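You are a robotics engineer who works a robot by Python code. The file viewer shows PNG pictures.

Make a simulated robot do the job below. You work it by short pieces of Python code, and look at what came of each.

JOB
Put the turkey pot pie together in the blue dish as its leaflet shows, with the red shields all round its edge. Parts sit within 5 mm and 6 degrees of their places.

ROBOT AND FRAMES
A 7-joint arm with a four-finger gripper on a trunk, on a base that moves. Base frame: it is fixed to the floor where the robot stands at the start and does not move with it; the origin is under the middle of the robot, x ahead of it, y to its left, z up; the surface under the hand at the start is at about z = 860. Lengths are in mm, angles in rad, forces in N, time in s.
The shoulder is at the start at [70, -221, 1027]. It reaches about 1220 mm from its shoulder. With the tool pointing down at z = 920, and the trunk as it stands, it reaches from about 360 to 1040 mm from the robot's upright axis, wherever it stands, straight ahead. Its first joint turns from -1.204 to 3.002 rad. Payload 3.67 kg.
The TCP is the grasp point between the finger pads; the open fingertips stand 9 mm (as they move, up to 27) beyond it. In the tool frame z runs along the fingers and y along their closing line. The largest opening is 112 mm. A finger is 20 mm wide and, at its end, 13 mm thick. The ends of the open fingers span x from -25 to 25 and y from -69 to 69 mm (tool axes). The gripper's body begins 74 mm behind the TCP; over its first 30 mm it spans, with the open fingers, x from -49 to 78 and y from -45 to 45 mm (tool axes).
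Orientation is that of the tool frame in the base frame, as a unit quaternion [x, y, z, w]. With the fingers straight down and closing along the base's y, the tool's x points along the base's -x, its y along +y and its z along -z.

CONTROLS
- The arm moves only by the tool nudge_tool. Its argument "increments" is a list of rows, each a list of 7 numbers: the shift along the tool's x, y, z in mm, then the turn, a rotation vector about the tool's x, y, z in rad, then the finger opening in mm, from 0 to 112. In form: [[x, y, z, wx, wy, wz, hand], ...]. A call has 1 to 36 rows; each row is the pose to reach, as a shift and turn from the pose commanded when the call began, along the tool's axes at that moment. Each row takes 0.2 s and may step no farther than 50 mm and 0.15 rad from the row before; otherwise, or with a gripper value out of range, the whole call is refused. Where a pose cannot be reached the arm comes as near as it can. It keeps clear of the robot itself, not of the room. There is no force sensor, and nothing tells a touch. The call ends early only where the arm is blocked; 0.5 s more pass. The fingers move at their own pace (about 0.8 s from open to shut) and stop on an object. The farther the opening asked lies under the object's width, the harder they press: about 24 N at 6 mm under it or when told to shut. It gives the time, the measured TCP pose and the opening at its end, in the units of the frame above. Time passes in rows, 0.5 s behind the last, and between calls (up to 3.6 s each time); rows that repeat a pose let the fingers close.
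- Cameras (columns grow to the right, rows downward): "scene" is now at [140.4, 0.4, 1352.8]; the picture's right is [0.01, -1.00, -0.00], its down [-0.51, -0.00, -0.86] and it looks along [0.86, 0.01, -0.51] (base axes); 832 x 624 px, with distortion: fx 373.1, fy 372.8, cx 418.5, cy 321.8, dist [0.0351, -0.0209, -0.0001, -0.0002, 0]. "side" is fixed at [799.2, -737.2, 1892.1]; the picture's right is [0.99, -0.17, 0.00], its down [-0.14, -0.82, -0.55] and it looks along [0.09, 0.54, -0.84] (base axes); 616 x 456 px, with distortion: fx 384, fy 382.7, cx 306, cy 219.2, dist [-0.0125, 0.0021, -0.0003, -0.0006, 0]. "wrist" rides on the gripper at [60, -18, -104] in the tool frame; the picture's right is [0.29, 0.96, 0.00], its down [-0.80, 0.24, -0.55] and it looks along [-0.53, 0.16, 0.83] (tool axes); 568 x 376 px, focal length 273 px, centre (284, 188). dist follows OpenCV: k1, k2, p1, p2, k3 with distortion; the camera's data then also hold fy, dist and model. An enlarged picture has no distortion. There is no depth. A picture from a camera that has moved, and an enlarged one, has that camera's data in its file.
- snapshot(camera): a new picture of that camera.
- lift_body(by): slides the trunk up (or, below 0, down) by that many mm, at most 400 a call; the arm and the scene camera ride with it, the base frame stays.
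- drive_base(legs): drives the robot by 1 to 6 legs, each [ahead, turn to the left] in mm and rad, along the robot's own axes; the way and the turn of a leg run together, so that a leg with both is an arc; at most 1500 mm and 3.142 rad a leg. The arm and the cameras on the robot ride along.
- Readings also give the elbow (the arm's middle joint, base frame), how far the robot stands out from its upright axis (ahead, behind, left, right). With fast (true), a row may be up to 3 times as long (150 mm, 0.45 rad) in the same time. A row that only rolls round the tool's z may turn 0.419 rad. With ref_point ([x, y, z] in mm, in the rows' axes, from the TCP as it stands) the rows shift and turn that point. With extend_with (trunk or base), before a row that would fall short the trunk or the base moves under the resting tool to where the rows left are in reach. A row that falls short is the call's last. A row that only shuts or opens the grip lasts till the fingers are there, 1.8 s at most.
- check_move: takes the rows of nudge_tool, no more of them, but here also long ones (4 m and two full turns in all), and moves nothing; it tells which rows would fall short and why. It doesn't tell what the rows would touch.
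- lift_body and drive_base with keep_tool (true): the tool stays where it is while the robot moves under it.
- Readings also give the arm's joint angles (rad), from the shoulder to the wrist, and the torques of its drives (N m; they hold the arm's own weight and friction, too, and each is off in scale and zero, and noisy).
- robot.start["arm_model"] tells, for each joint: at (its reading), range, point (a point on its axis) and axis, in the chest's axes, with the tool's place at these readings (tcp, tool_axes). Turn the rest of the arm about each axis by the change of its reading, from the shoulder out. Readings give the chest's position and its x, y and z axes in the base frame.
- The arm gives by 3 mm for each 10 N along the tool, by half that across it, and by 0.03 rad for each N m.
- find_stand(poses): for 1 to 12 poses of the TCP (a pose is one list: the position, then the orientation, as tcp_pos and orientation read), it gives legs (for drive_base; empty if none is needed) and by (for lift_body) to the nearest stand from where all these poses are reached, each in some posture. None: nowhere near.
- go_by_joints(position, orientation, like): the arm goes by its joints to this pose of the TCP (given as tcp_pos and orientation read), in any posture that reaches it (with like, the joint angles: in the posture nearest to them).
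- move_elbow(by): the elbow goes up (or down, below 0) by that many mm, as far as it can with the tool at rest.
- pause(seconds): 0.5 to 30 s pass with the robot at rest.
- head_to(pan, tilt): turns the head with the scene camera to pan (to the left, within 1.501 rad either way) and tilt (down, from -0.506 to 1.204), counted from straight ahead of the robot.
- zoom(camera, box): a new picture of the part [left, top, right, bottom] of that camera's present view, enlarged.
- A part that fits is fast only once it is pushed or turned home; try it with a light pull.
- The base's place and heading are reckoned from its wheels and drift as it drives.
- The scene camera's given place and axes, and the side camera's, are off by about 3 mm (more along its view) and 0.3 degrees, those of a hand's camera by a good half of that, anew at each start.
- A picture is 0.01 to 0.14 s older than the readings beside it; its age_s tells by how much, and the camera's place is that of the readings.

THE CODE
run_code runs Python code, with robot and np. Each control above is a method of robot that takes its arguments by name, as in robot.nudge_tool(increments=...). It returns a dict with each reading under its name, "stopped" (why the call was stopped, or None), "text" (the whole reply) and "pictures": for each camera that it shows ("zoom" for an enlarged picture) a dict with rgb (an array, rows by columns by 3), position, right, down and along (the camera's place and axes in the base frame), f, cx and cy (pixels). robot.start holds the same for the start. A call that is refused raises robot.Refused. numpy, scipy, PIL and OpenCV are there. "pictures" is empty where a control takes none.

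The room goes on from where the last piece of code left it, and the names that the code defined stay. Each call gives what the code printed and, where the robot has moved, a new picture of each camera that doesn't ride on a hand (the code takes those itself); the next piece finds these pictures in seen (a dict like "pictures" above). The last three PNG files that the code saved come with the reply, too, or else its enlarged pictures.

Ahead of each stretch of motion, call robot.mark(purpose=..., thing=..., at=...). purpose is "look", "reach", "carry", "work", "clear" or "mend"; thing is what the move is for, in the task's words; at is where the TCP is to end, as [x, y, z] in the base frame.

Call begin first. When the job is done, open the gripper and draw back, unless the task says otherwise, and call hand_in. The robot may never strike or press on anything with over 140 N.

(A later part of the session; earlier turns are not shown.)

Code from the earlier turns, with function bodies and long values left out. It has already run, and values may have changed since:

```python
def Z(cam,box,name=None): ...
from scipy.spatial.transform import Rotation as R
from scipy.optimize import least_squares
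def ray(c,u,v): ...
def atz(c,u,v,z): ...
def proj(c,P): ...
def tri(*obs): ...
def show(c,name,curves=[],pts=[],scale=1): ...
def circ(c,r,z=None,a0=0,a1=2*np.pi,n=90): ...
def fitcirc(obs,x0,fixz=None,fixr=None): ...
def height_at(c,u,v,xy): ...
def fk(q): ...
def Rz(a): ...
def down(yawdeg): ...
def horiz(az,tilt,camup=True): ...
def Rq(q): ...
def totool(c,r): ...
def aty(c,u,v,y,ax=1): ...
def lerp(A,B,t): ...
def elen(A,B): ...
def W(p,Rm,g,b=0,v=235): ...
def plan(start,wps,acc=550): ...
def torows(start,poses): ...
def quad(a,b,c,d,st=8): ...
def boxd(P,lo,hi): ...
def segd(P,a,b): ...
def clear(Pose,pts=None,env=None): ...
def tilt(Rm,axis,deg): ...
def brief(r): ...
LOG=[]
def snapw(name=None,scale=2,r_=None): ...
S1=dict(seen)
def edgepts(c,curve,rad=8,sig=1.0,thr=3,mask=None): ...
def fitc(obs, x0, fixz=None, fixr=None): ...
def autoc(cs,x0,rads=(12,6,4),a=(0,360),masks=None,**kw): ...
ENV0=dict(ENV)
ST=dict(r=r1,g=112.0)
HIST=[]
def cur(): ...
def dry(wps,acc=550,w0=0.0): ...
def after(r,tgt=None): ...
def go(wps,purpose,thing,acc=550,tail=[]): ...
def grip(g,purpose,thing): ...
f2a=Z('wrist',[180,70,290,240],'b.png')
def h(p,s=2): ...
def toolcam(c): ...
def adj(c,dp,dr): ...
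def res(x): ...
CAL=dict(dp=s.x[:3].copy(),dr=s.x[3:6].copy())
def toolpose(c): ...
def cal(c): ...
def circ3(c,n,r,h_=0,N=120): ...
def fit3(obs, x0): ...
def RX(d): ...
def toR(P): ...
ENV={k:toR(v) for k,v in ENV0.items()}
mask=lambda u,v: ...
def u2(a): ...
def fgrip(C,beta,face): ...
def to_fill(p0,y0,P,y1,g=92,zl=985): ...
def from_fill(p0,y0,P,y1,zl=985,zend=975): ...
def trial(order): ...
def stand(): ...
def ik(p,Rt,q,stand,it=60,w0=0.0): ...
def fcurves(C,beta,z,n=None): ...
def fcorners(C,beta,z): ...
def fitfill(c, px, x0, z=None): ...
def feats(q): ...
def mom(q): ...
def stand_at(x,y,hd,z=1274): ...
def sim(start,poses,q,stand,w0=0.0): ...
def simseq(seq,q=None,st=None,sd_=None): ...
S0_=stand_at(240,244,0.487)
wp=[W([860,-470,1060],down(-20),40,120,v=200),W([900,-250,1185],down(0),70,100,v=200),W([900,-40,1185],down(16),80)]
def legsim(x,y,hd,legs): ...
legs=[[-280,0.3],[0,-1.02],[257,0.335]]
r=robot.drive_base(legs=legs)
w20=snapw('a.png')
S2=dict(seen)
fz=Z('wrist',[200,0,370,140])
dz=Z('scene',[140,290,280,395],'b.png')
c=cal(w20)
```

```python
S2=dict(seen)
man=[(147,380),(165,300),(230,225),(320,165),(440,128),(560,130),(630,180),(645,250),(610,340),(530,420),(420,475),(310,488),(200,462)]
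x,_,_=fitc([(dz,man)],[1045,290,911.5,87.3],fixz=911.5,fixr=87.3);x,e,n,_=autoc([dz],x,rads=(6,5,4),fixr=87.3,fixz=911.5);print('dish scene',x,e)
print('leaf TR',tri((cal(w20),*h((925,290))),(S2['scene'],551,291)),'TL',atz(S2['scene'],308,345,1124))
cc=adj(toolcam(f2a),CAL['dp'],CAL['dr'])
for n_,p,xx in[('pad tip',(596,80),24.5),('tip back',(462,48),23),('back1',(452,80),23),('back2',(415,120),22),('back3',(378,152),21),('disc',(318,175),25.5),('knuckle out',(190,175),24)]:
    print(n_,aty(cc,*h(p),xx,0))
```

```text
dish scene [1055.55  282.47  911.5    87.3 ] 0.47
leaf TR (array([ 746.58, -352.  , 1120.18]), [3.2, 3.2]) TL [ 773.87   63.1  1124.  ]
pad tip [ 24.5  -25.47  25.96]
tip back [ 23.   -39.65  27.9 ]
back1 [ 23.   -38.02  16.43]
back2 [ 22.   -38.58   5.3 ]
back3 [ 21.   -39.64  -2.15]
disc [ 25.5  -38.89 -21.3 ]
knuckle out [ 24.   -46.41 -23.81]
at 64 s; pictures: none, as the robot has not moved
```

```python
def setenv(dx,dy,a,about=(1047,286)):
    global ENV,toR
    def toR(P):
        P=np.array(P,float);d=P-[about[0],about[1],0]
        return P+np.stack([dx-a*d[...,1],dy+a*d[...,0],0*d[...,0]],-1)
    ENV={k:toR(v) for k,v in ENV0.items()}
    ENV['leaf']=toR(np.r_[quad((622,74,865),(595,-343,865),(743,-352,1124),(769,62,1124)),quad((797,-17,863),(630,-5,863),(727,-12,1060),(728,-12,1060)),quad((788,-270,863),(610,-260,863),(712,-265,1060),(713,-265,1060))])
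setenv(10,-0.5,-0.005)
DC=np.array([1058.5,286.]);PSI=86.6
RG=47.;DOUT=15.
def from_fill(p0,y0,P,y1,zl=985,zend=975):
    f=lambda t:down(y0+(y1-y0)*t)
    return [W([p0[0],p0[1],zl],f(0),0,40),W([890,-480,zl],f(.2),0,110),W([918,-30,zl],f(.6),0,130),W([*P,zl+20],f(1),0,(60,20)),W([*P,zend],f(1),0)]
def to_fill(p0,y0,P,y1,g=80,zl=985):
    f=lambda t:down(y0+(y1-y0)*t)
    return [W([p0[0],p0[1],1010],f(0),g,(25,50)),W([918,-30,zl],f(.4),g,130),W([890,-480,zl],f(.8),g,(110,110)),W([*P,zl-10],f(1),g)]
FC={'F2':((661.5,-490.5),-96.6),'F1':((670.3,-386.3),-96.6),'F3':((745,-478),-96.6),'F4':((778,-485),84)}
q=np.array(ST['r']['joint angles']);st=cur();yaw=-7
for i,(k,y1,bt,y2) in enumerate([('F2',-6.6,PSI-135,PSI-45),('F1',-6.6,PSI+135,PSI-135),('F3',-6.6,PSI+45,PSI-45),('F4',-6,PSI-45,PSI-135)]):
    C,b=FC[k];P=np.array(C)+RG*u2(b);P2=DC+(RG+DOUT)*u2(bt);print(k,P,y1,P2,y2)
    w=to_fill(st[0],yaw,P,y1) if i else [W([690,-525,1080],down(y1),80,80),W([*P,975],down(y1),80)]
    if i==0:wp0=w
    q,st,_=simseq([(' to',w),(' dn',[W([*P,911],down(y1),80)]),(' back',from_fill(P,y1,P2,y2)),(' put',[W([*P2,945],down(y2),74)])],q,st);yaw=y2
go(wp0,'reach','filling 1')
w21=snapw('a.png');print(ST['r']['chest axes'][1][2])
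```

```text
F2 [ 656.1  -537.19] -6.6 [1099.66  239.64] 41.599999999999994
 to [ 2.68  0.5  -0.86  2.26  0.28 -0.22 -1.05] n 7 err 0.0 (71, 'leaf', 'fing', 0) mar 0.18 1 dq 0.09 [ 592. -415. 1658.] mom 31.3 31.3
 dn [ 2.59  0.62 -0.8   2.23  0.28 -0.11 -1.05] n 4 err 0.0 (123, 'leaf', 'knu', 1) mar 0.25 4 dq 0.04 [ 613. -462. 1606.] mom 34.0 34.0
 back [ 2.13 -0.4   0.14  1.27  0.11 -0.82 -0.31] n 25 err 0.0 (22, 'wall', 'body', 24) mar 0.0 2 dq 0.13 [ 757.   83. 1496.] mom 33.5 -24.9
 put [ 2.09 -0.4   0.14  1.25  0.1  -0.79 -0.3 ] n 4 err 0.0 (22, 'wall', 'body', 0) mar 0.0 2 dq 0.02 [ 767.   84. 1477.] mom -24.9 -24.9
F1 [ 664.9  -432.99] -6.6 [1012.14  244.84] -48.400000000000006
 to [ 2.67  0.44 -0.69  2.42 -0.01 -0.09 -0.6 ] n 24 err 0.0 (20, 'leaf', 'knu', 23) mar 0.0 2 dq 0.13 [ 605. -380. 1671.] mom 25.9 25.3
 dn [ 2.53  0.53 -0.63  2.38 -0.01  0.03 -0.6 ] n 4 err 0.0 (18, 'leaf', 'knu', 2) mar 0.1 4 dq 0.05 [ 649. -419. 1613.] mom 27.6 27.6
 back [ 2.26 -0.4   0.26  1.52  0.06 -0.68  1.35] n 24 err 0.0 (25, 'leaf', 'knu', 0) mar 0.0 2 dq 0.21 [ 724.   84. 1547.] mom 27.2 -25.6
 put [ 2.21 -0.4   0.26  1.51  0.04 -0.65  1.37] n 4 err 0.0 (62, 'mill', 'fing', 3) mar 0.0 2 dq 0.02 [ 737.   85. 1528.] mom -25.6 -25.6
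F3 [ 739.6  -524.69] -6.6 [1017.34  332.36] 41.599999999999994
 to [ 2.81  0.69 -0.65  2.15 -0.81 -0.39  0.08] n 22 err 0.0 (38, 'leaf', 'cam', 10) mar 0.01 2 dq 0.1 [ 533. -492. 1630.] mom 35.0 35.0
 dn [ 2.64  0.72 -0.61  2.12 -0.85 -0.27  0.13] n 4 err 0.0 (108, 'leaf', 'knu', 0) mar 0.19 1 dq 0.06 [ 587. -500. 1589.] mom 35.7 35.7
 back [ 2.07 -0.24  0.61  1.34 -0.58 -0.86  0.27] n 25 err 0.0 (51, 'leaf', 'cam', 8) mar 0.16 1 dq 0.11 [ 792.   22. 1488.] mom 35.6 -25.4
 put [ 2.03 -0.25  0.59  1.33 -0.59 -0.83  0.27] n 4 err 0.0 (60, 'mill', 'fing', 3) mar 0.15 2 dq 0.01 [ 798.   29. 1469.] mom -25.4 -25.7
F4 [ 782.91 -438.26] -6 [1104.86  327.16] -48.400000000000006
 to [ 2.68  0.59 -0.46  2.2  -0.81 -0.35  0.27] n 22 err 0.1 (38, 'leaf', 'body', 21) mar 0.15 2 dq 0.12 [ 592. -442. 1638.] mom 30.9 29.3
 dn [ 2.51  0.59 -0.43  2.17 -0.84 -0.22  0.31] n 4 err 0.0 (34, 'leaf', 'wrist', 3) mar 0.31 1 dq 0.06 [ 651. -438. 1596.] mom 29.3 29.3
 back [ 2.03 -0.4   0.3   1.07 -0.12 -0.93  1.48] n 24 err 0.1 (22, 'wall', 'body', 23) mar 0.0 2 dq 0.15 [ 774.   89. 1453.] mom 31.4 -28.7
 put [ 1.99 -0.4   0.29  1.05 -0.14 -0.91  1.49] n 4 err 0.0 (22, 'wall', 'body', 0) mar 0.0 2 dq 0.02 [ 782.   90. 1433.] mom -28.7 -28.7
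t=66.0 stop=None tcp=[ 655.8 -539.2  974.7] gap=79.2 q=[2.683, 0.511, -0.862, 2.264, 0.241, -0.209, -1.011] elbow=[590.4, -418.8, 1658.3] chestz=1273.5 err=[-0.3  -2.01 -0.3 ] rot=[-0.11  0.01  0.18]
0.0005
at 66 s; pictures: scene, side, a.png
```

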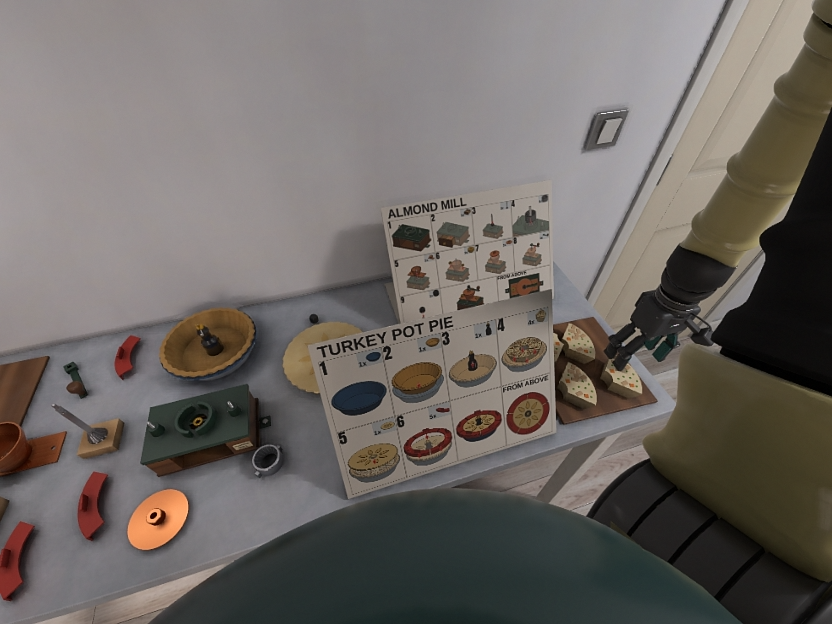

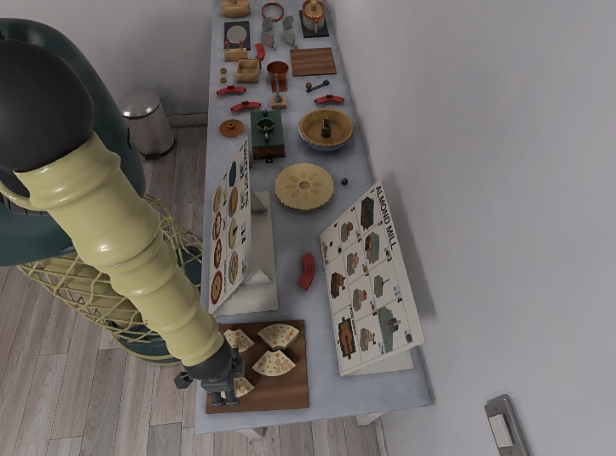

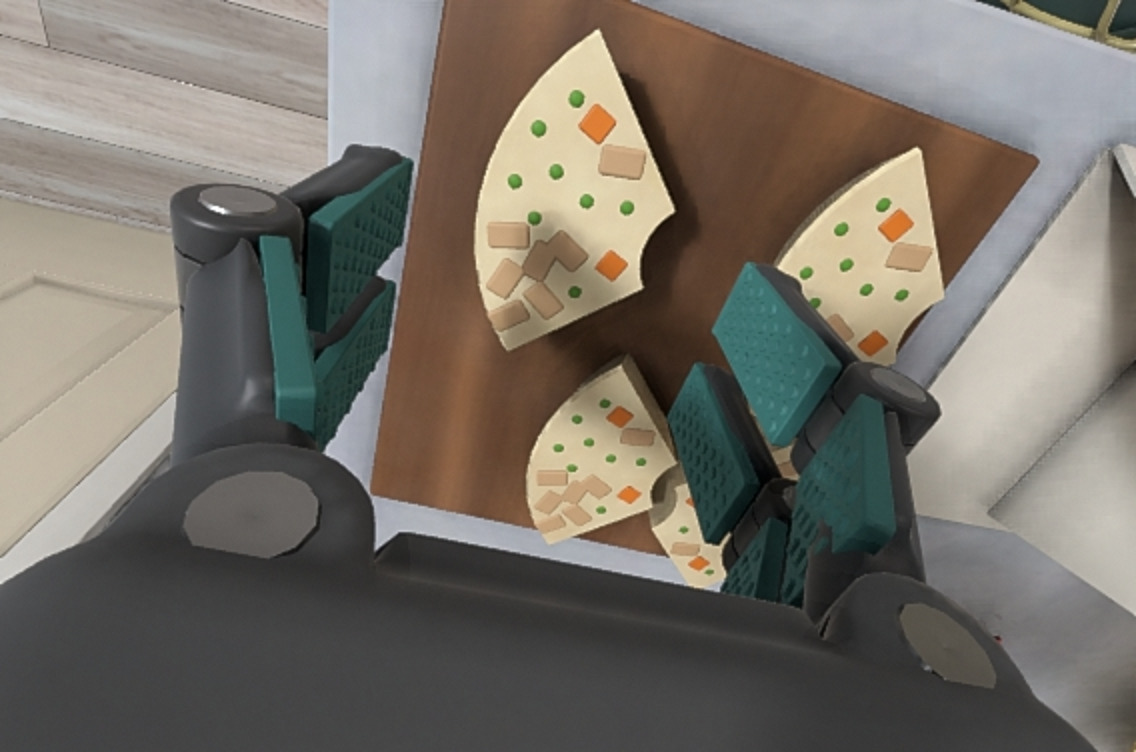

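```python
c=cal(w21)
x,e=fitfill(c,[h(p) for p in [(598,29),(676,212),(642,289),(509,351)]],[661,-490,-96,897]);print(x,e)
x,e=fitfill(c,[h(p) for p in [(598,29),(676,212),(642,289),(509,351)]],[661,-490,-96,897],z=897);print(x,e)
print('F1',fitfill(c,[h((918,147)),h((944,297)),None,None],[670,-386,-96,897],z=897))
P=x[:2]+RG*u2(x[2]);y1=x[2]+90
go([W([*P,940],down(y1),80,15,v=130),W([*P,910.5],down(y1),76,v=80)],'reach','filling 1',acc=400,tail=[0,0])
w22=snapw('a.png')
```

```text
[ 658.84 -489.1   -96.11  898.23] 0.8
[ 659.11 -488.97  -96.13] 1.0
F1 (array([ 670.29, -384.76,  -96.1 ]), np.float64(0.3))
t=68.5 stop=None tcp=[ 656.5 -533.9  913.2] gap=61.9 q=[2.59, 0.621, -0.794, 2.238, 0.23, -0.105, -1.002] elbow=[613.2, -459.5, 1607.2] chestz=1273.4 err=[2.41 1.81 2.7 ] rot=[ 0.01  0.23 -0.29]
at 69 s; pictures: scene, side, a.png
```

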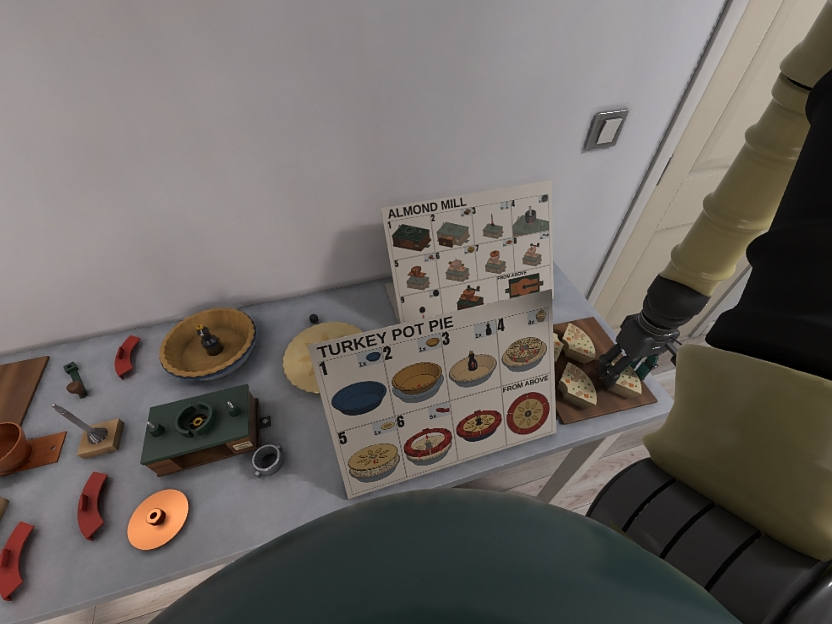

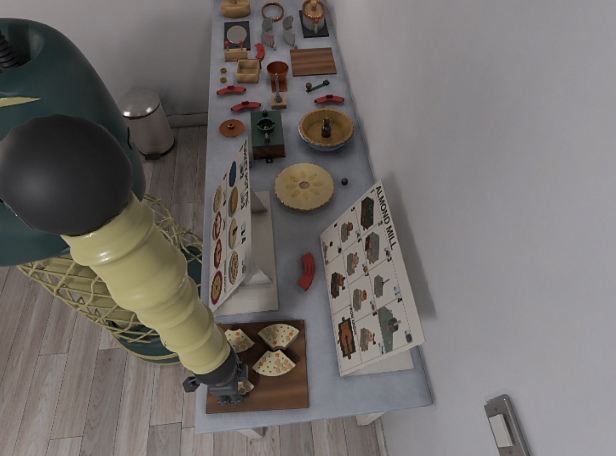

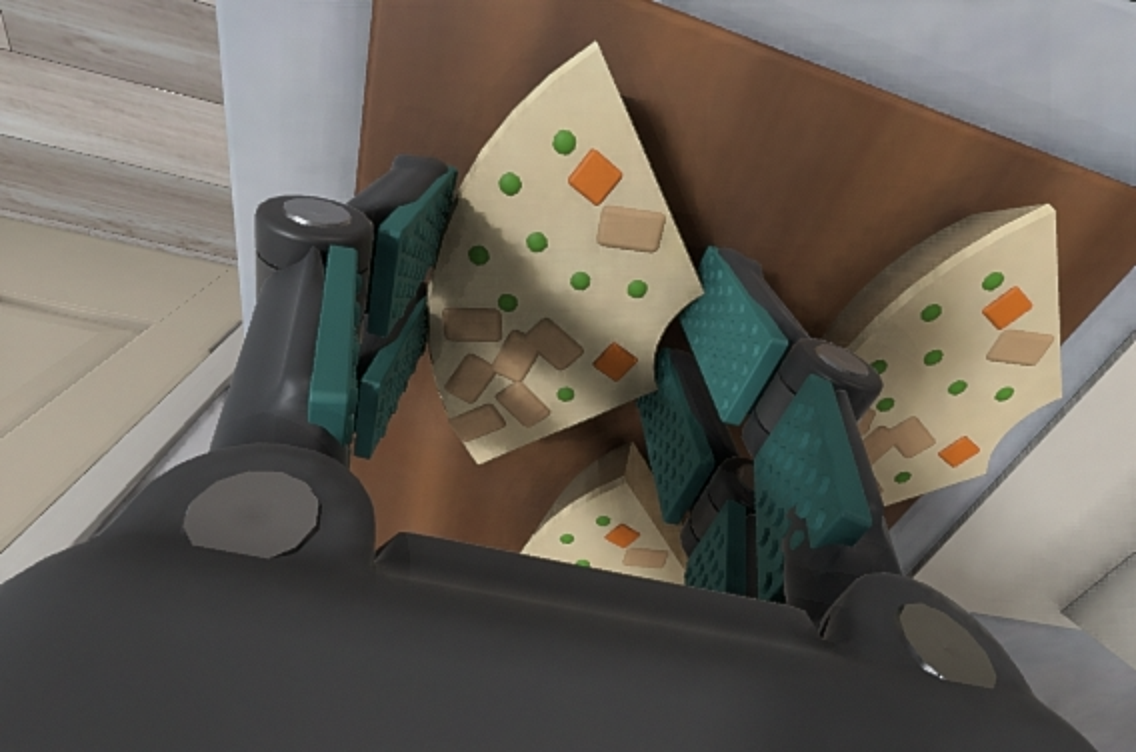

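```python
def tcal(c):return adj(toolcam(c),CAL['dp'],CAL['dr'])
def held(c,px,x0=(0,47,-90,16)):
    # piece pose in the tool frame (tool z is down): centre x,y, bisector angle, depth z, two tilts
    def pts(x):
        Q=fcorners([0,0],0,0)*[1,-1,1]
        return R.from_rotvec([x[4],x[5],0]).apply(Q@Rz(np.radians(x[2])).T+[x[0],x[1],0])+[0,0,x[3]]
    def res(x):
        q=proj(tcal(c),pts(x));return np.r_[np.concatenate([q[i]-p for i,p in enumerate(px) if p is not None]),x[4:]/0.02*0.3]
    s=least_squares(res,list(x0)+[0,0]);return s.x[:4],np.degrees(s.x[4:]),np.abs(s.fun).max().round(1)
print(held(w22,[h(p) for p in [(596,40),(704,293),(655,390),(480,465)]]))
def fuse(tgt=None):
    # best guess of the commanded pose: last aim, last reading and the wrist picture's reading
    p=[np.array(ST['r']['tcp_pos'],float),toolpose(LOG[-1])[0]];Rs=[Rq(ST['r']['orientation']),toolpose(LOG[-1])[1]]
    if tgt is not None:p.append(tgt[0]);Rs.append(tgt[1])
    return np.mean(p,0),R.from_matrix(Rs).mean().as_matrix()
def cur():
    if 'est' in ST:return (ST['est'][0],ST['est'][1],ST['g'])
    r=ST['r'];return (np.array(r['tcp_pos'],float),Rq(r['orientation']),ST['g'])
def after(r,tgt=None):
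    ST['r']=r;HIST.append(r);p=np.array(r['tcp_pos'],float);Rm=Rq(r['orientation'])
    snapw();ST['est']=fuse(tgt if r['stopped'] is None else None)
    s=f"t={r['clock']} stop={r['stopped']} tcp={p} gap={r['finger_gap']} q={r['joint angles']} elbow={r['elbow']} lean={r['chest axes'][1][2]}"
    if tgt is not None:s+=f" err={p-tgt[0]} {toolpose(LOG[-1])[0]-tgt[0]} rot={np.degrees(R.from_matrix(Rm@tgt[1].T).as_rotvec())}"
    print(s)
def grip(g,purpose,thing):
    st=cur();robot.mark(purpose=purpose,thing=thing,at=[round(float(x),1) for x in st[0]])
    r=robot.nudge_tool(increments=[[0,0,0,0,0,0,g]]);ST['g']=g;after(r,st);return r
ST['est']=fuse((np.r_[P,910.5],down(y1)))
bt=PSI-135;y2=bt+90;P2=DC+(RG+DOUT+2)*u2(bt)
wp=from_fill(cur()[0],y1,P2,y2);simseq([('back',wp)])
go(wp,'carry','filling 1',acc=450)
w23=snapw('a.png');z23=Z('scene',[140,290,280,395],'b.png')
```

```text
(array([  3.08,  46.72, -90.36,  14.06]), array([-0.75, -0.19]), np.float64(1.8))
back [ 2.13 -0.4   0.14  1.26  0.12 -0.82 -0.31] n 25 err 0.0 (21, 'wall', 'body', 23) mar 0.0 2 dq 0.13 [ 758.   83. 1496.] mom 33.3 -24.9
t=74.0 stop=None tcp=[1102.8  240.3  975.3] gap=61.9 q=[2.087, -0.244, 0.363, 1.262, -0.264, -0.834, -0.075] elbow=[794.4, 18.5, 1491.8] lean=0.0001 err=[1.81 2.16 0.3 ] [2.7  2.95 0.35] rot=[ 0.3  -0.13 -0.23]
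at 74 s; pictures: scene, side, a.png, b.png
```

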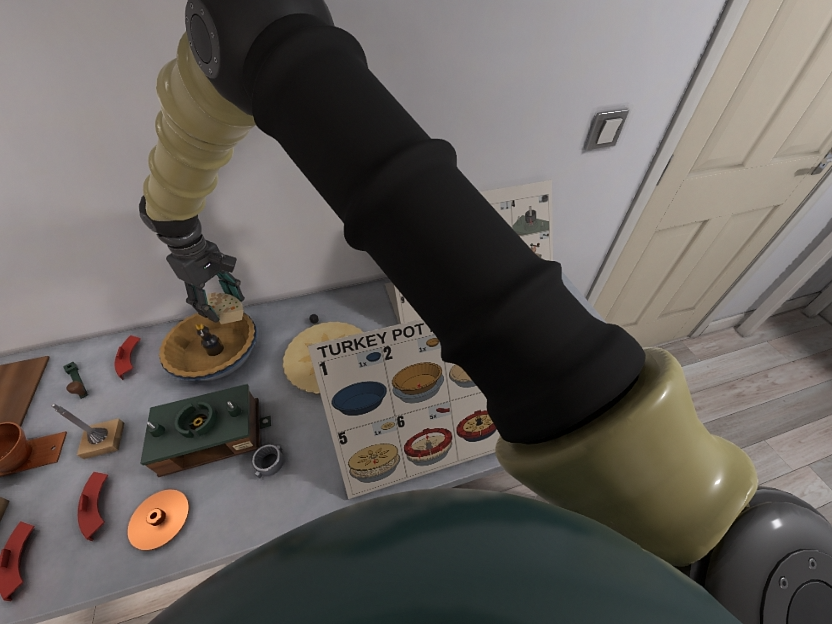

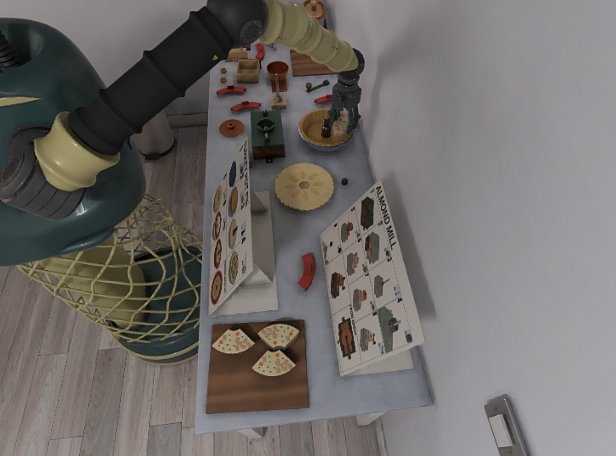

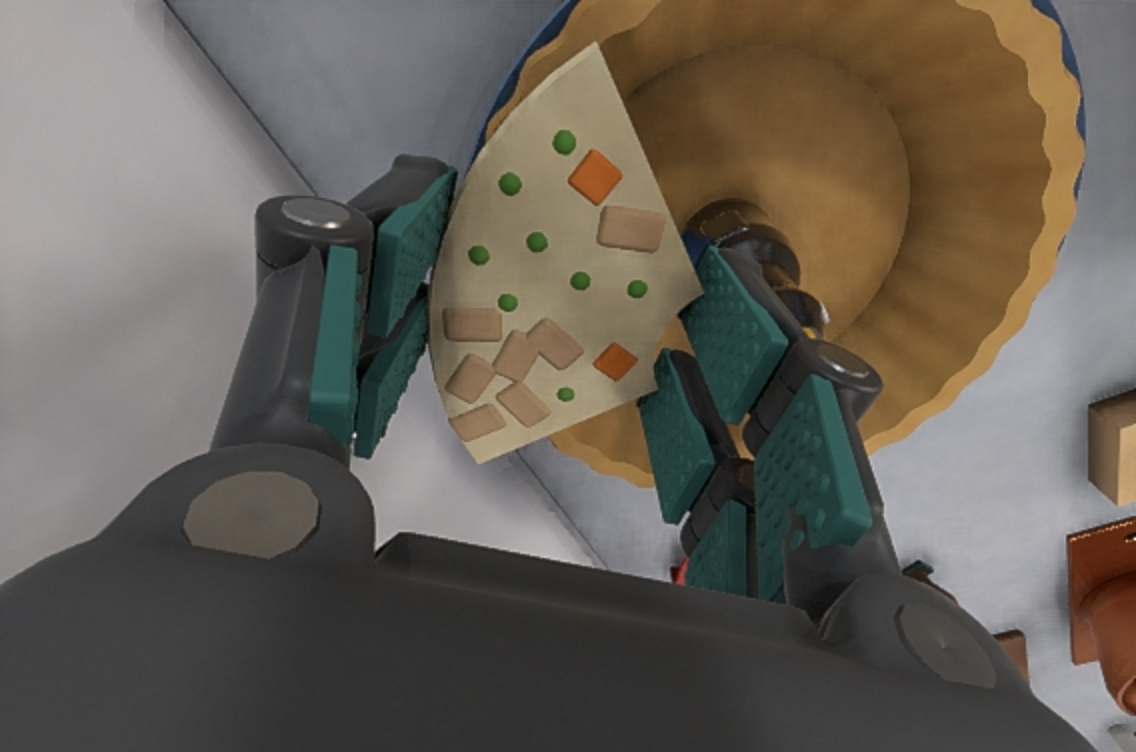

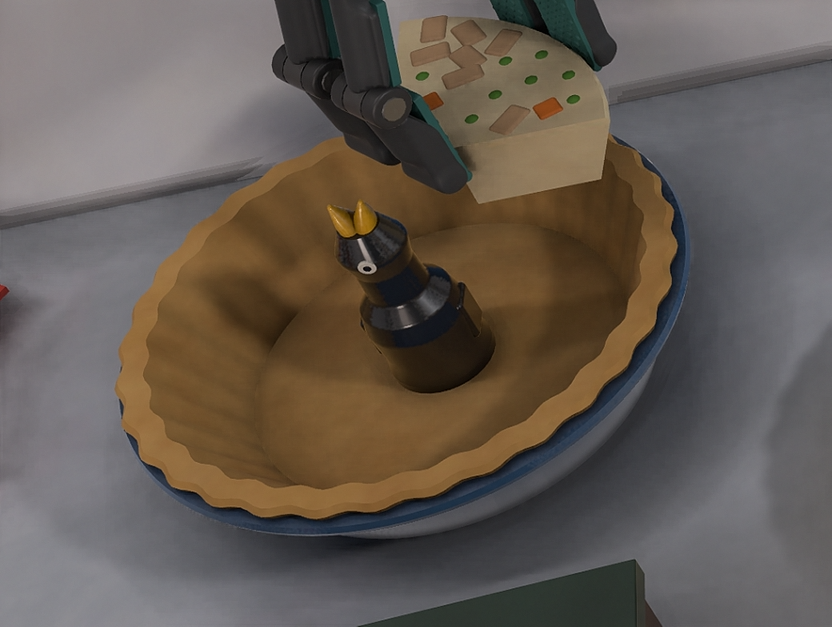

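```python
zc=Z('wrist',[270,0,560,250]);c=cal(zc)
x,e,n,ob=autoc([cal(w23)],[*DC,911.5,87.3],rads=(8,5,4),masks=[lambda u,v:u>450 and v<215 or (u>300 and v<10)],fixr=87.3,fixz=911.5);print('inner',x,e,n)
x,e,n,ob=autoc([cal(w23)],[*x[:2],869.5,69],rads=(5,4,3),masks=[lambda u,v:(u>320 and v<60) or (u>420 and v<165)],fixr=69,fixz=869.5);print('floor',x,e,n)
x,e,n,ob=autoc([cal(w23)],[*x[:2],869.5,69],rads=(4,3),masks=[lambda u,v:(u>320 and v<60) or (u>420 and v<165)],fixr=69);print('floor',x,e,n)
show(c,'a.png',[circ([*x[:2],869.5],69),circ([*x[:2],911.5],87.3),circ([*x[:2],869.5],18.9),circ([*x[:2],937],12.5)],scale=2)
hp=held(w23,[h(p) for p in [(596,40),(704,293),(655,390),(480,465)]]);print(hp)
tp,tR=toolpose(w23);Cp=tp+tR@np.array([hp[0][0],hp[0][1],hp[0][3]]);print('piece centre',Cp,'tcp',tp)
K=fcorners(Cp,bt,Cp[2]);print(K,proj(z23,K))
# points on face a from the scene picture
n_=np.r_[u2(bt+45),0]
def onplane(c,u,v,p0,n):
    o,d=ray(c,u,v);return o+d*np.dot(p0-o,n)/np.dot(d,n)
pa=[onplane(z23,*p,K[0]-[3,3.4,0],n_) for p in[(443,139),(479,203),(611,118),(602,178)]]
print([(round(float(np.dot(p[:2]-pa[0][:2],u2(bt-45))+21.3),1),round(float(p[2]-pa[0][2]),1)) for p in pa])
```

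```text
inner [1055.57  287.08  911.5    87.3 ] 0.5 35
floor [1056.18  288.12  869.5    69.  ] 0.16 39
floor [1055.87  288.39  868.78   69.  ] 0.15 40
(array([  3.08,  46.72, -90.36,  14.06]), array([-0.75, -0.19]), np.float64(1.8))
piece centre [1070.44  274.11  961.41] tcp [1103.69  241.09  975.35]
[[1066.78  195.69  961.41]
 [1070.18  252.79  961.41]
 [1091.64  271.85  961.41]
 [1148.74  268.45  961.41]] [[593.47 120.83]
 [431.14 155.56]
 [375.31 129.6 ]
 [382.97  27.1 ]]
[(21.3, 0.0), (20.6, -35.4), (77.7, -7.2), (64.6, -36.4)]
at 74 s; pictures: a.png
```

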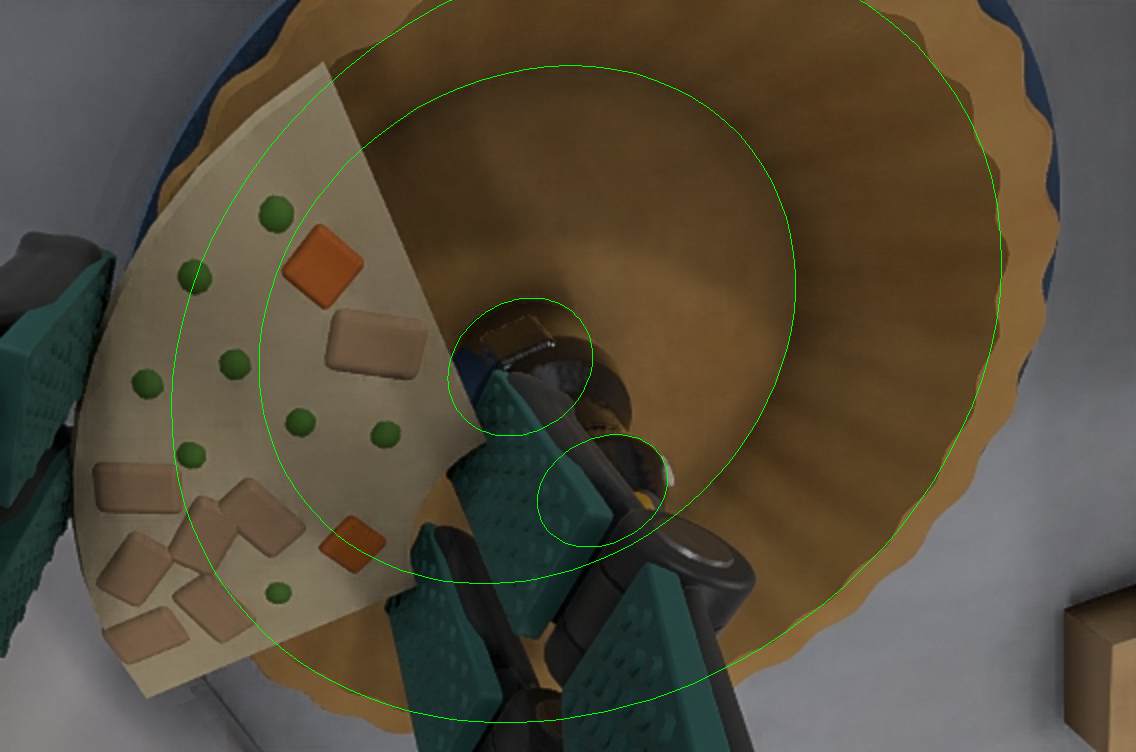

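```python
DC=np.array([1055.9,288.0])
def put_target(hp,bt,d,z,yawref):
    # TCP pose that brings the held piece's centre to DC+d along bt; in the frame of the last wrist picture
    bx,by,ang,bz=hp[0];yaw=bt-180+ang;yaw=yawref+((yaw-yawref+180)%360-180)
    Rm=down(yaw);p=np.r_[DC+d*u2(bt),0]-Rm@np.array([bx,by,0]);p[2]=z+bz
    return p,Rm,yaw
def rel(p,w):
    # same target, as a step from the pose in picture w
    return cur()[0]+(p-toolpose(w)[0])
p,Rm,yaw=put_target(hp,bt,16,934,y2);print(p,yaw,rel(p,w23))
go([W(rel(p,w23),Rm,0,v=60)],'carry','filling 1',acc=250)
w24=snapw('a.png');z24=Z('scene',[150,270,280,370],'b.png');s24=Z('side',[290,85,370,155],'c.png')
```

```text
[1099.64  242.94  948.06] 41.2435745264672 [1098.44  241.69  947.93]
t=74.9 stop=None tcp=[1096.1  241.8  948.8] gap=61.9 q=[2.056, -0.257, 0.351, 1.265, -0.265, -0.801, -0.07] elbow=[798.6, 24.8, 1476.0] lean=0.0 err=[-2.34  0.11  0.87] [-0.29 -1.11 -0.25] rot=[ 0.26 -0.03  0.12]
at 75 s; pictures: scene, side, a.png, b.png, c.png
```

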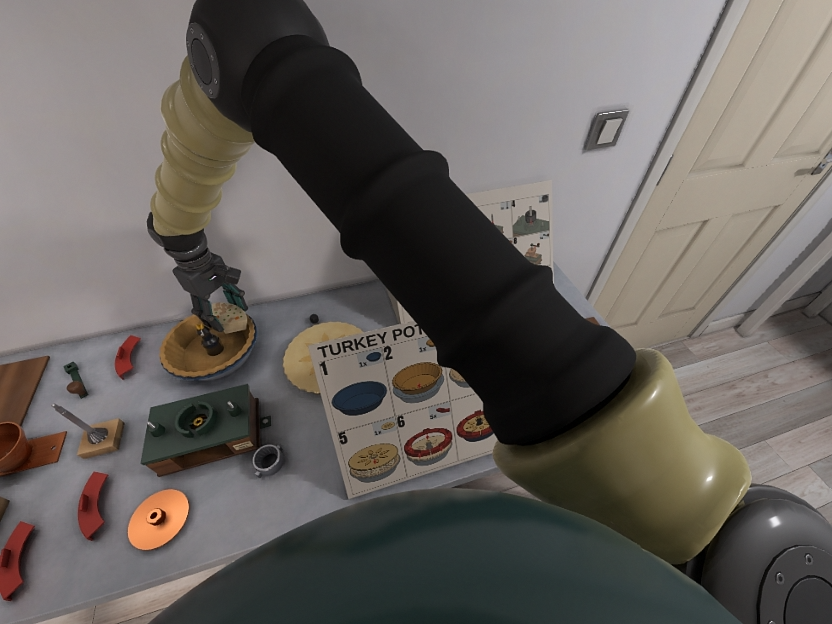

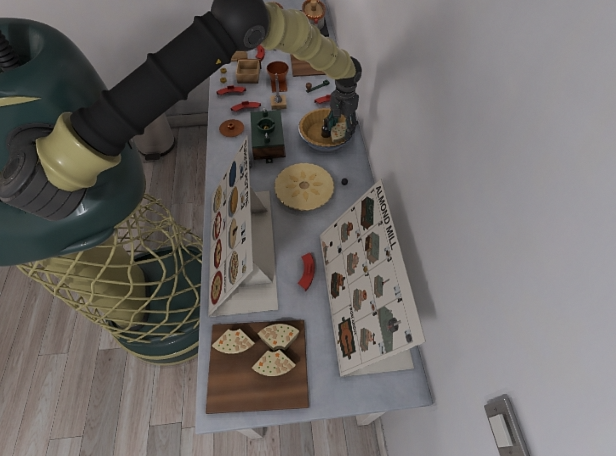

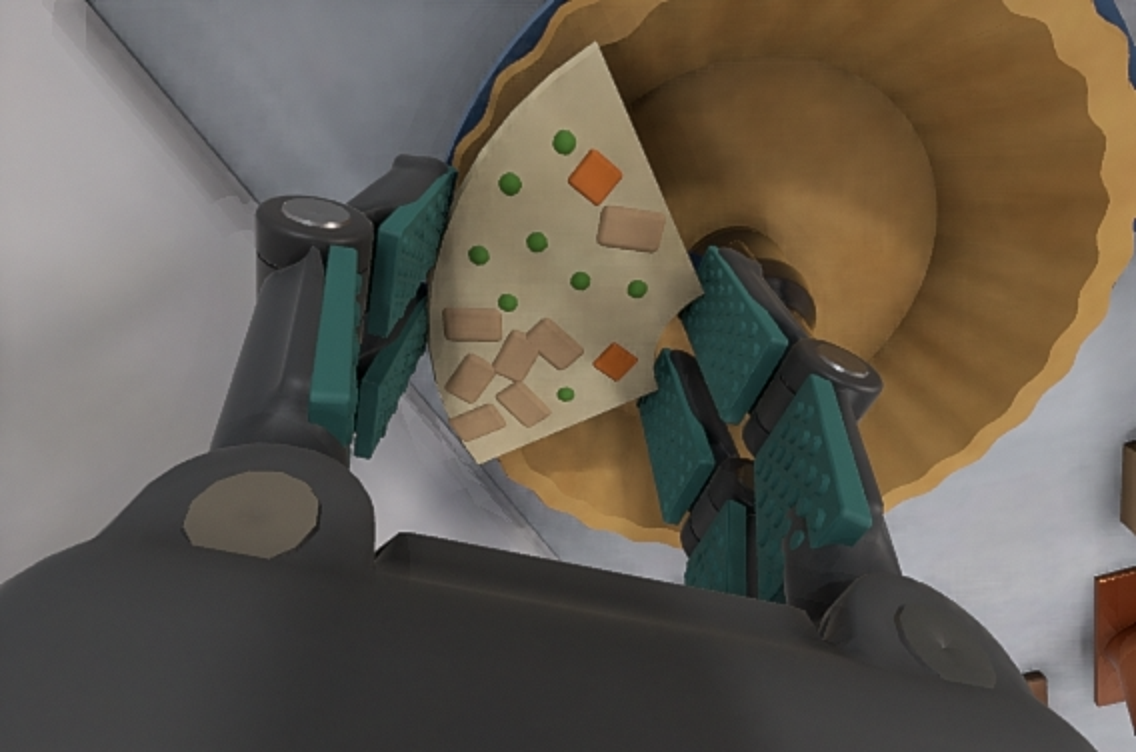

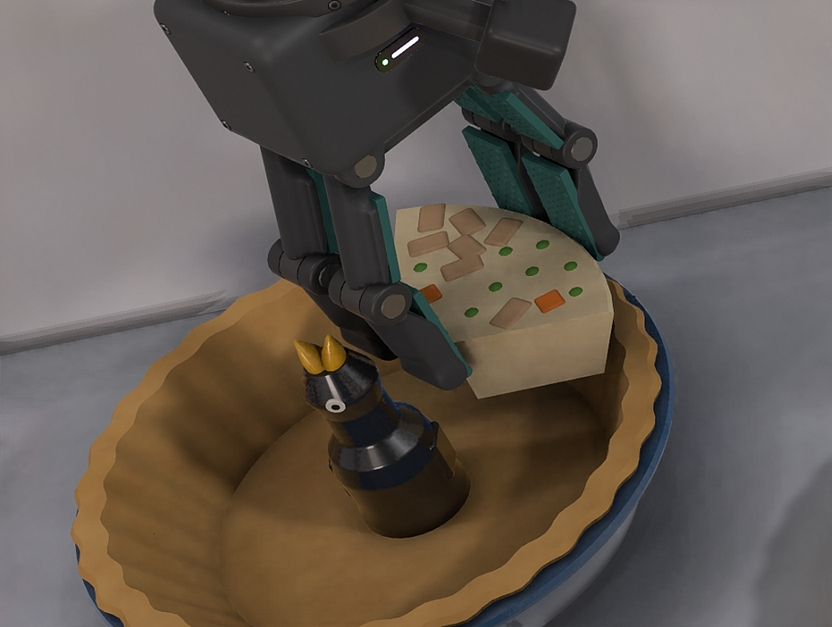

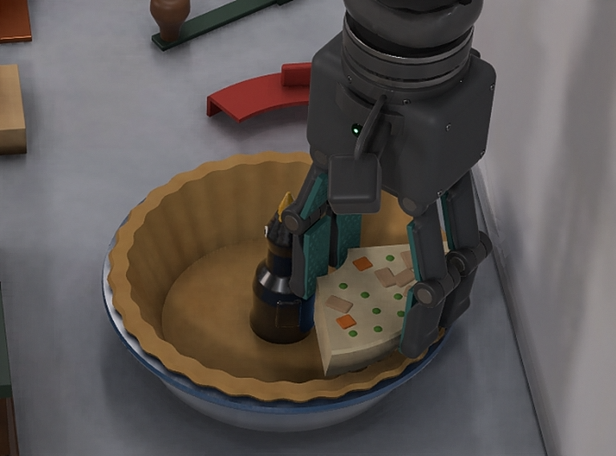

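```python
def crustfit(w,mask,x0=None,rads=(6,4,3),kind='floor'):
    z,r=(869.5,69) if kind=='floor' else (911.5,87.3)
    x,e,n,ob=autoc([cal(w)],[*(DC if x0 is None else x0),z,r],rads=rads,masks=[mask],fixr=r,fixz=z);return x[:2],e,n
def offs(w,hp,C,bt):
    tp,tR=toolpose(w);Cp=tp+tR@np.array([hp[0][0],hp[0][1],hp[0][3]]);d=Cp[:2]-C
    return round(float(d@u2(bt)),1),round(float(d@u2(bt+90)),1),round(float(Cp[2]),1)
cf=crustfit(w24,lambda u,v:(u>325 and v<70) or (u>440 and v<170));print(cf,offs(w24,hp,cf[0],bt))
o=offs(w24,hp,cf[0],bt)
assert 14.5<o[0]<18.5 and abs(o[1])<2.5
grip(70,'clear','filling 1')
w25=snapw('a.png');z25=Z('scene',[150,270,280,370],'b.png');s25=Z('side',[290,85,370,155],'c.png')
```

```text
(array([1055.75,  286.22]), 0.14, 38) (15.6, -1.5, 933.6)
t=75.6 stop=None tcp=[1096.3  241.7  948.8] gap=70.2 q=[2.054, -0.26, 0.347, 1.258, -0.265, -0.812, -0.068] elbow=[798.9, 24.0, 1475.0] lean=0.0002 err=[-1.26  0.34  0.66] [-0.03 -1.09 -1.01] rot=[-0.35  0.34  0.13]
at 76 s; pictures: scene, side, a.png, b.png, c.png
```

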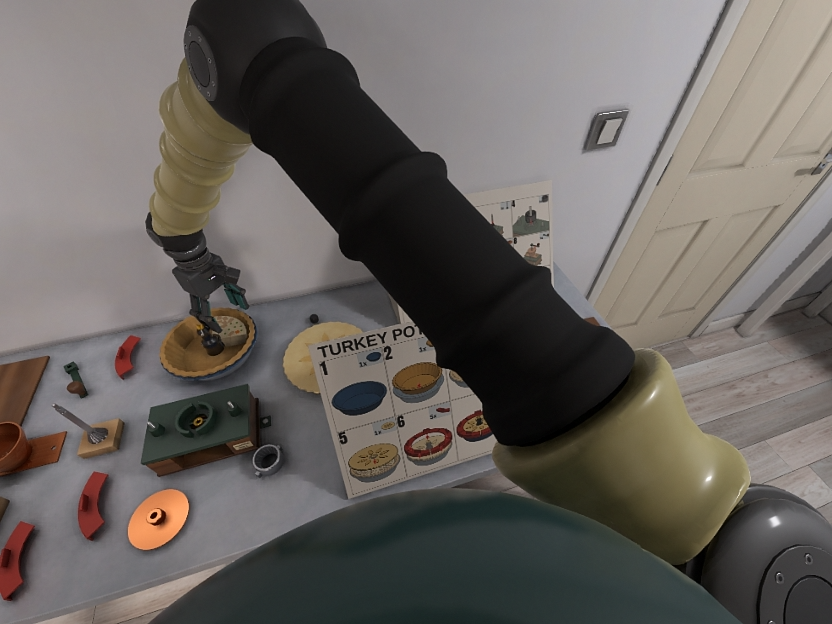

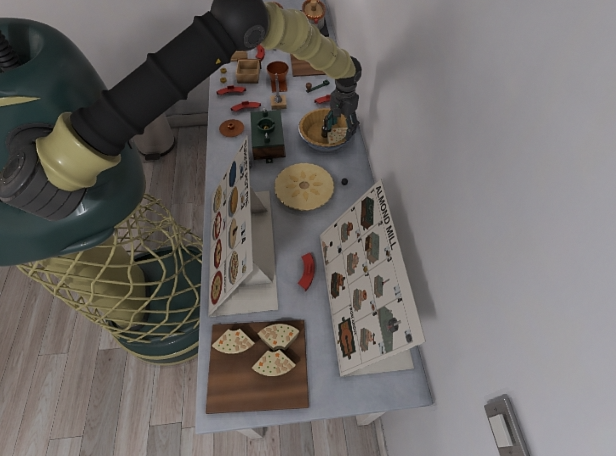

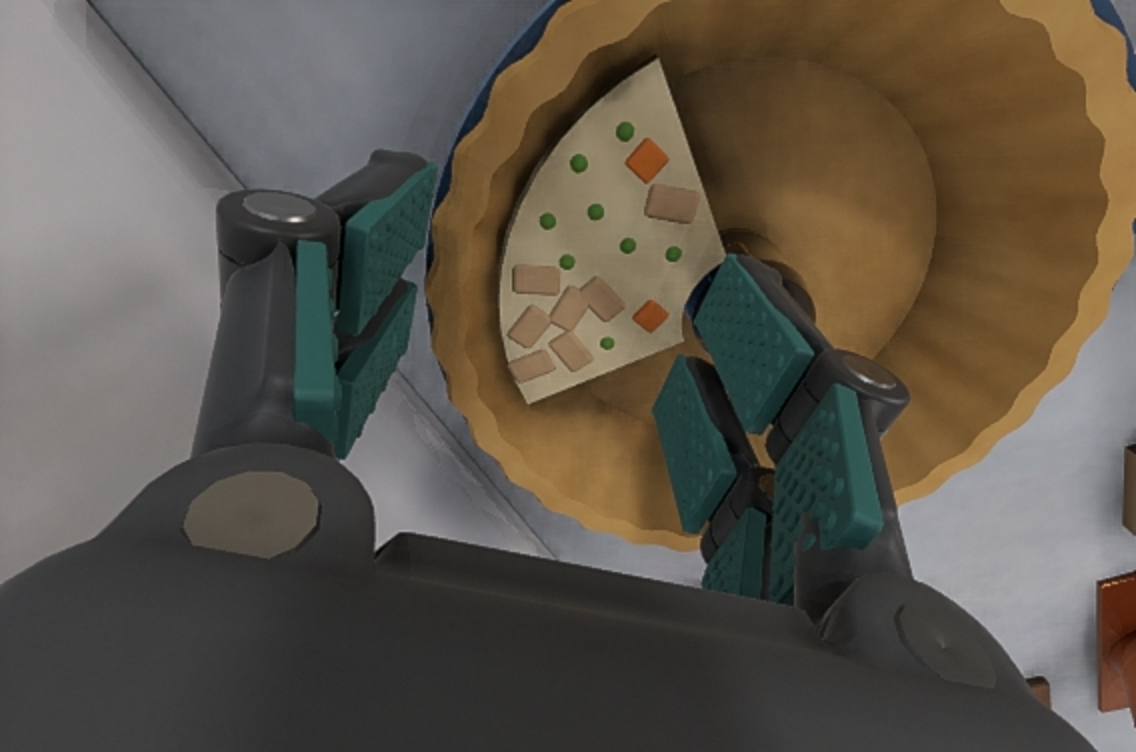

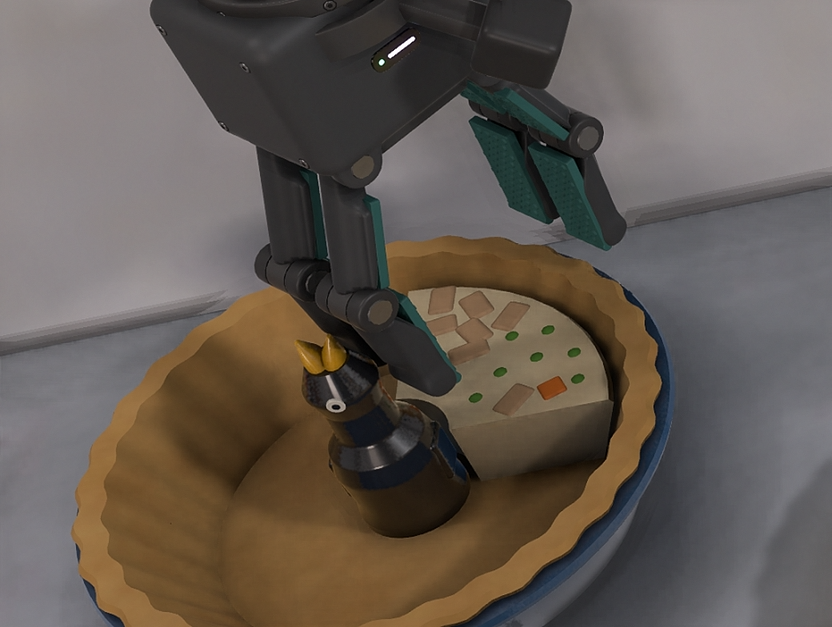

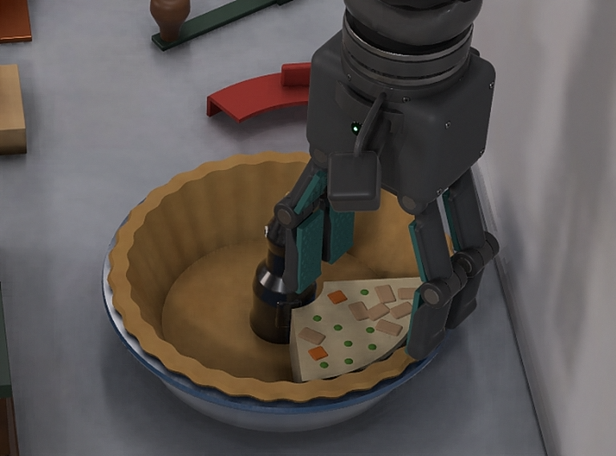

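```python
x,e=fitfill(cal(w25),[h(p) for p in [(660,57),(724,253),(684,340),(529,404)]],[*DC,bt,901]);cf=crustfit(w25,lambda u,v:(u>345 and v<70) or (u>440 and v<170))
print(x,e,cf,(x[:2]-cf[0])@u2(bt),(x[:2]-cf[0])@u2(bt+90),x[2]-bt)
PL=[(x[:2]-cf[0],x[2])]
def leave(bt,yaw,P,y1,g=80,zl=985,zend=975):
    p0=cur()[0];f=lambda t:down(yaw+(y1-yaw)*t)
    return [W([*(p0[:2]+5*u2(bt)),1012],f(0),72,(25,40)),W([925,-30,zl],f(.4),g,130),W([890,-480,zl],f(.8),g,(110,110)),W([*P,zend],f(1),g)]
C,b=(670.3,-384.8),-96.1;P=np.array(C)+RG*u2(b);y1=b+90
wp=leave(bt,yaw,P,y1,g=78);simseq([('to',wp)])
go(wp,'reach','filling 2')
w26=snapw('a.png');z26=Z('scene',[150,290,280,390],'b.png')
```

```text
[1055.32  285.25  -50.47  897.46] 2.4 (array([1055.26,  285.62]), 0.11, 34) 0.3118353290680203 -0.19774308419114509 -2.0724291506876895
to [ 2.69  0.47 -0.68  2.42 -0.44 -0.09 -0.18] n 24 err 0.0 (19, 'leaf', 'knu', 23) mar 0.09 4 dq 0.13 [ 595. -394. 1671.] mom 28.3 25.9
t=81.0 stop=None tcp=[ 663.6 -431.7  971.9] gap=77.2 q=[2.697, 0.469, -0.691, 2.424, -0.41, -0.086, -0.216] elbow=[591.1, -392.5, 1671.7] lean=0.0007 err=[-1.71 -0.17 -3.1 ] [-1.08 -1.54 -1.62] rot=[ 0.21 -0.36 -0.21]
at 81 s; pictures: scene, side, a.png, b.png
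```

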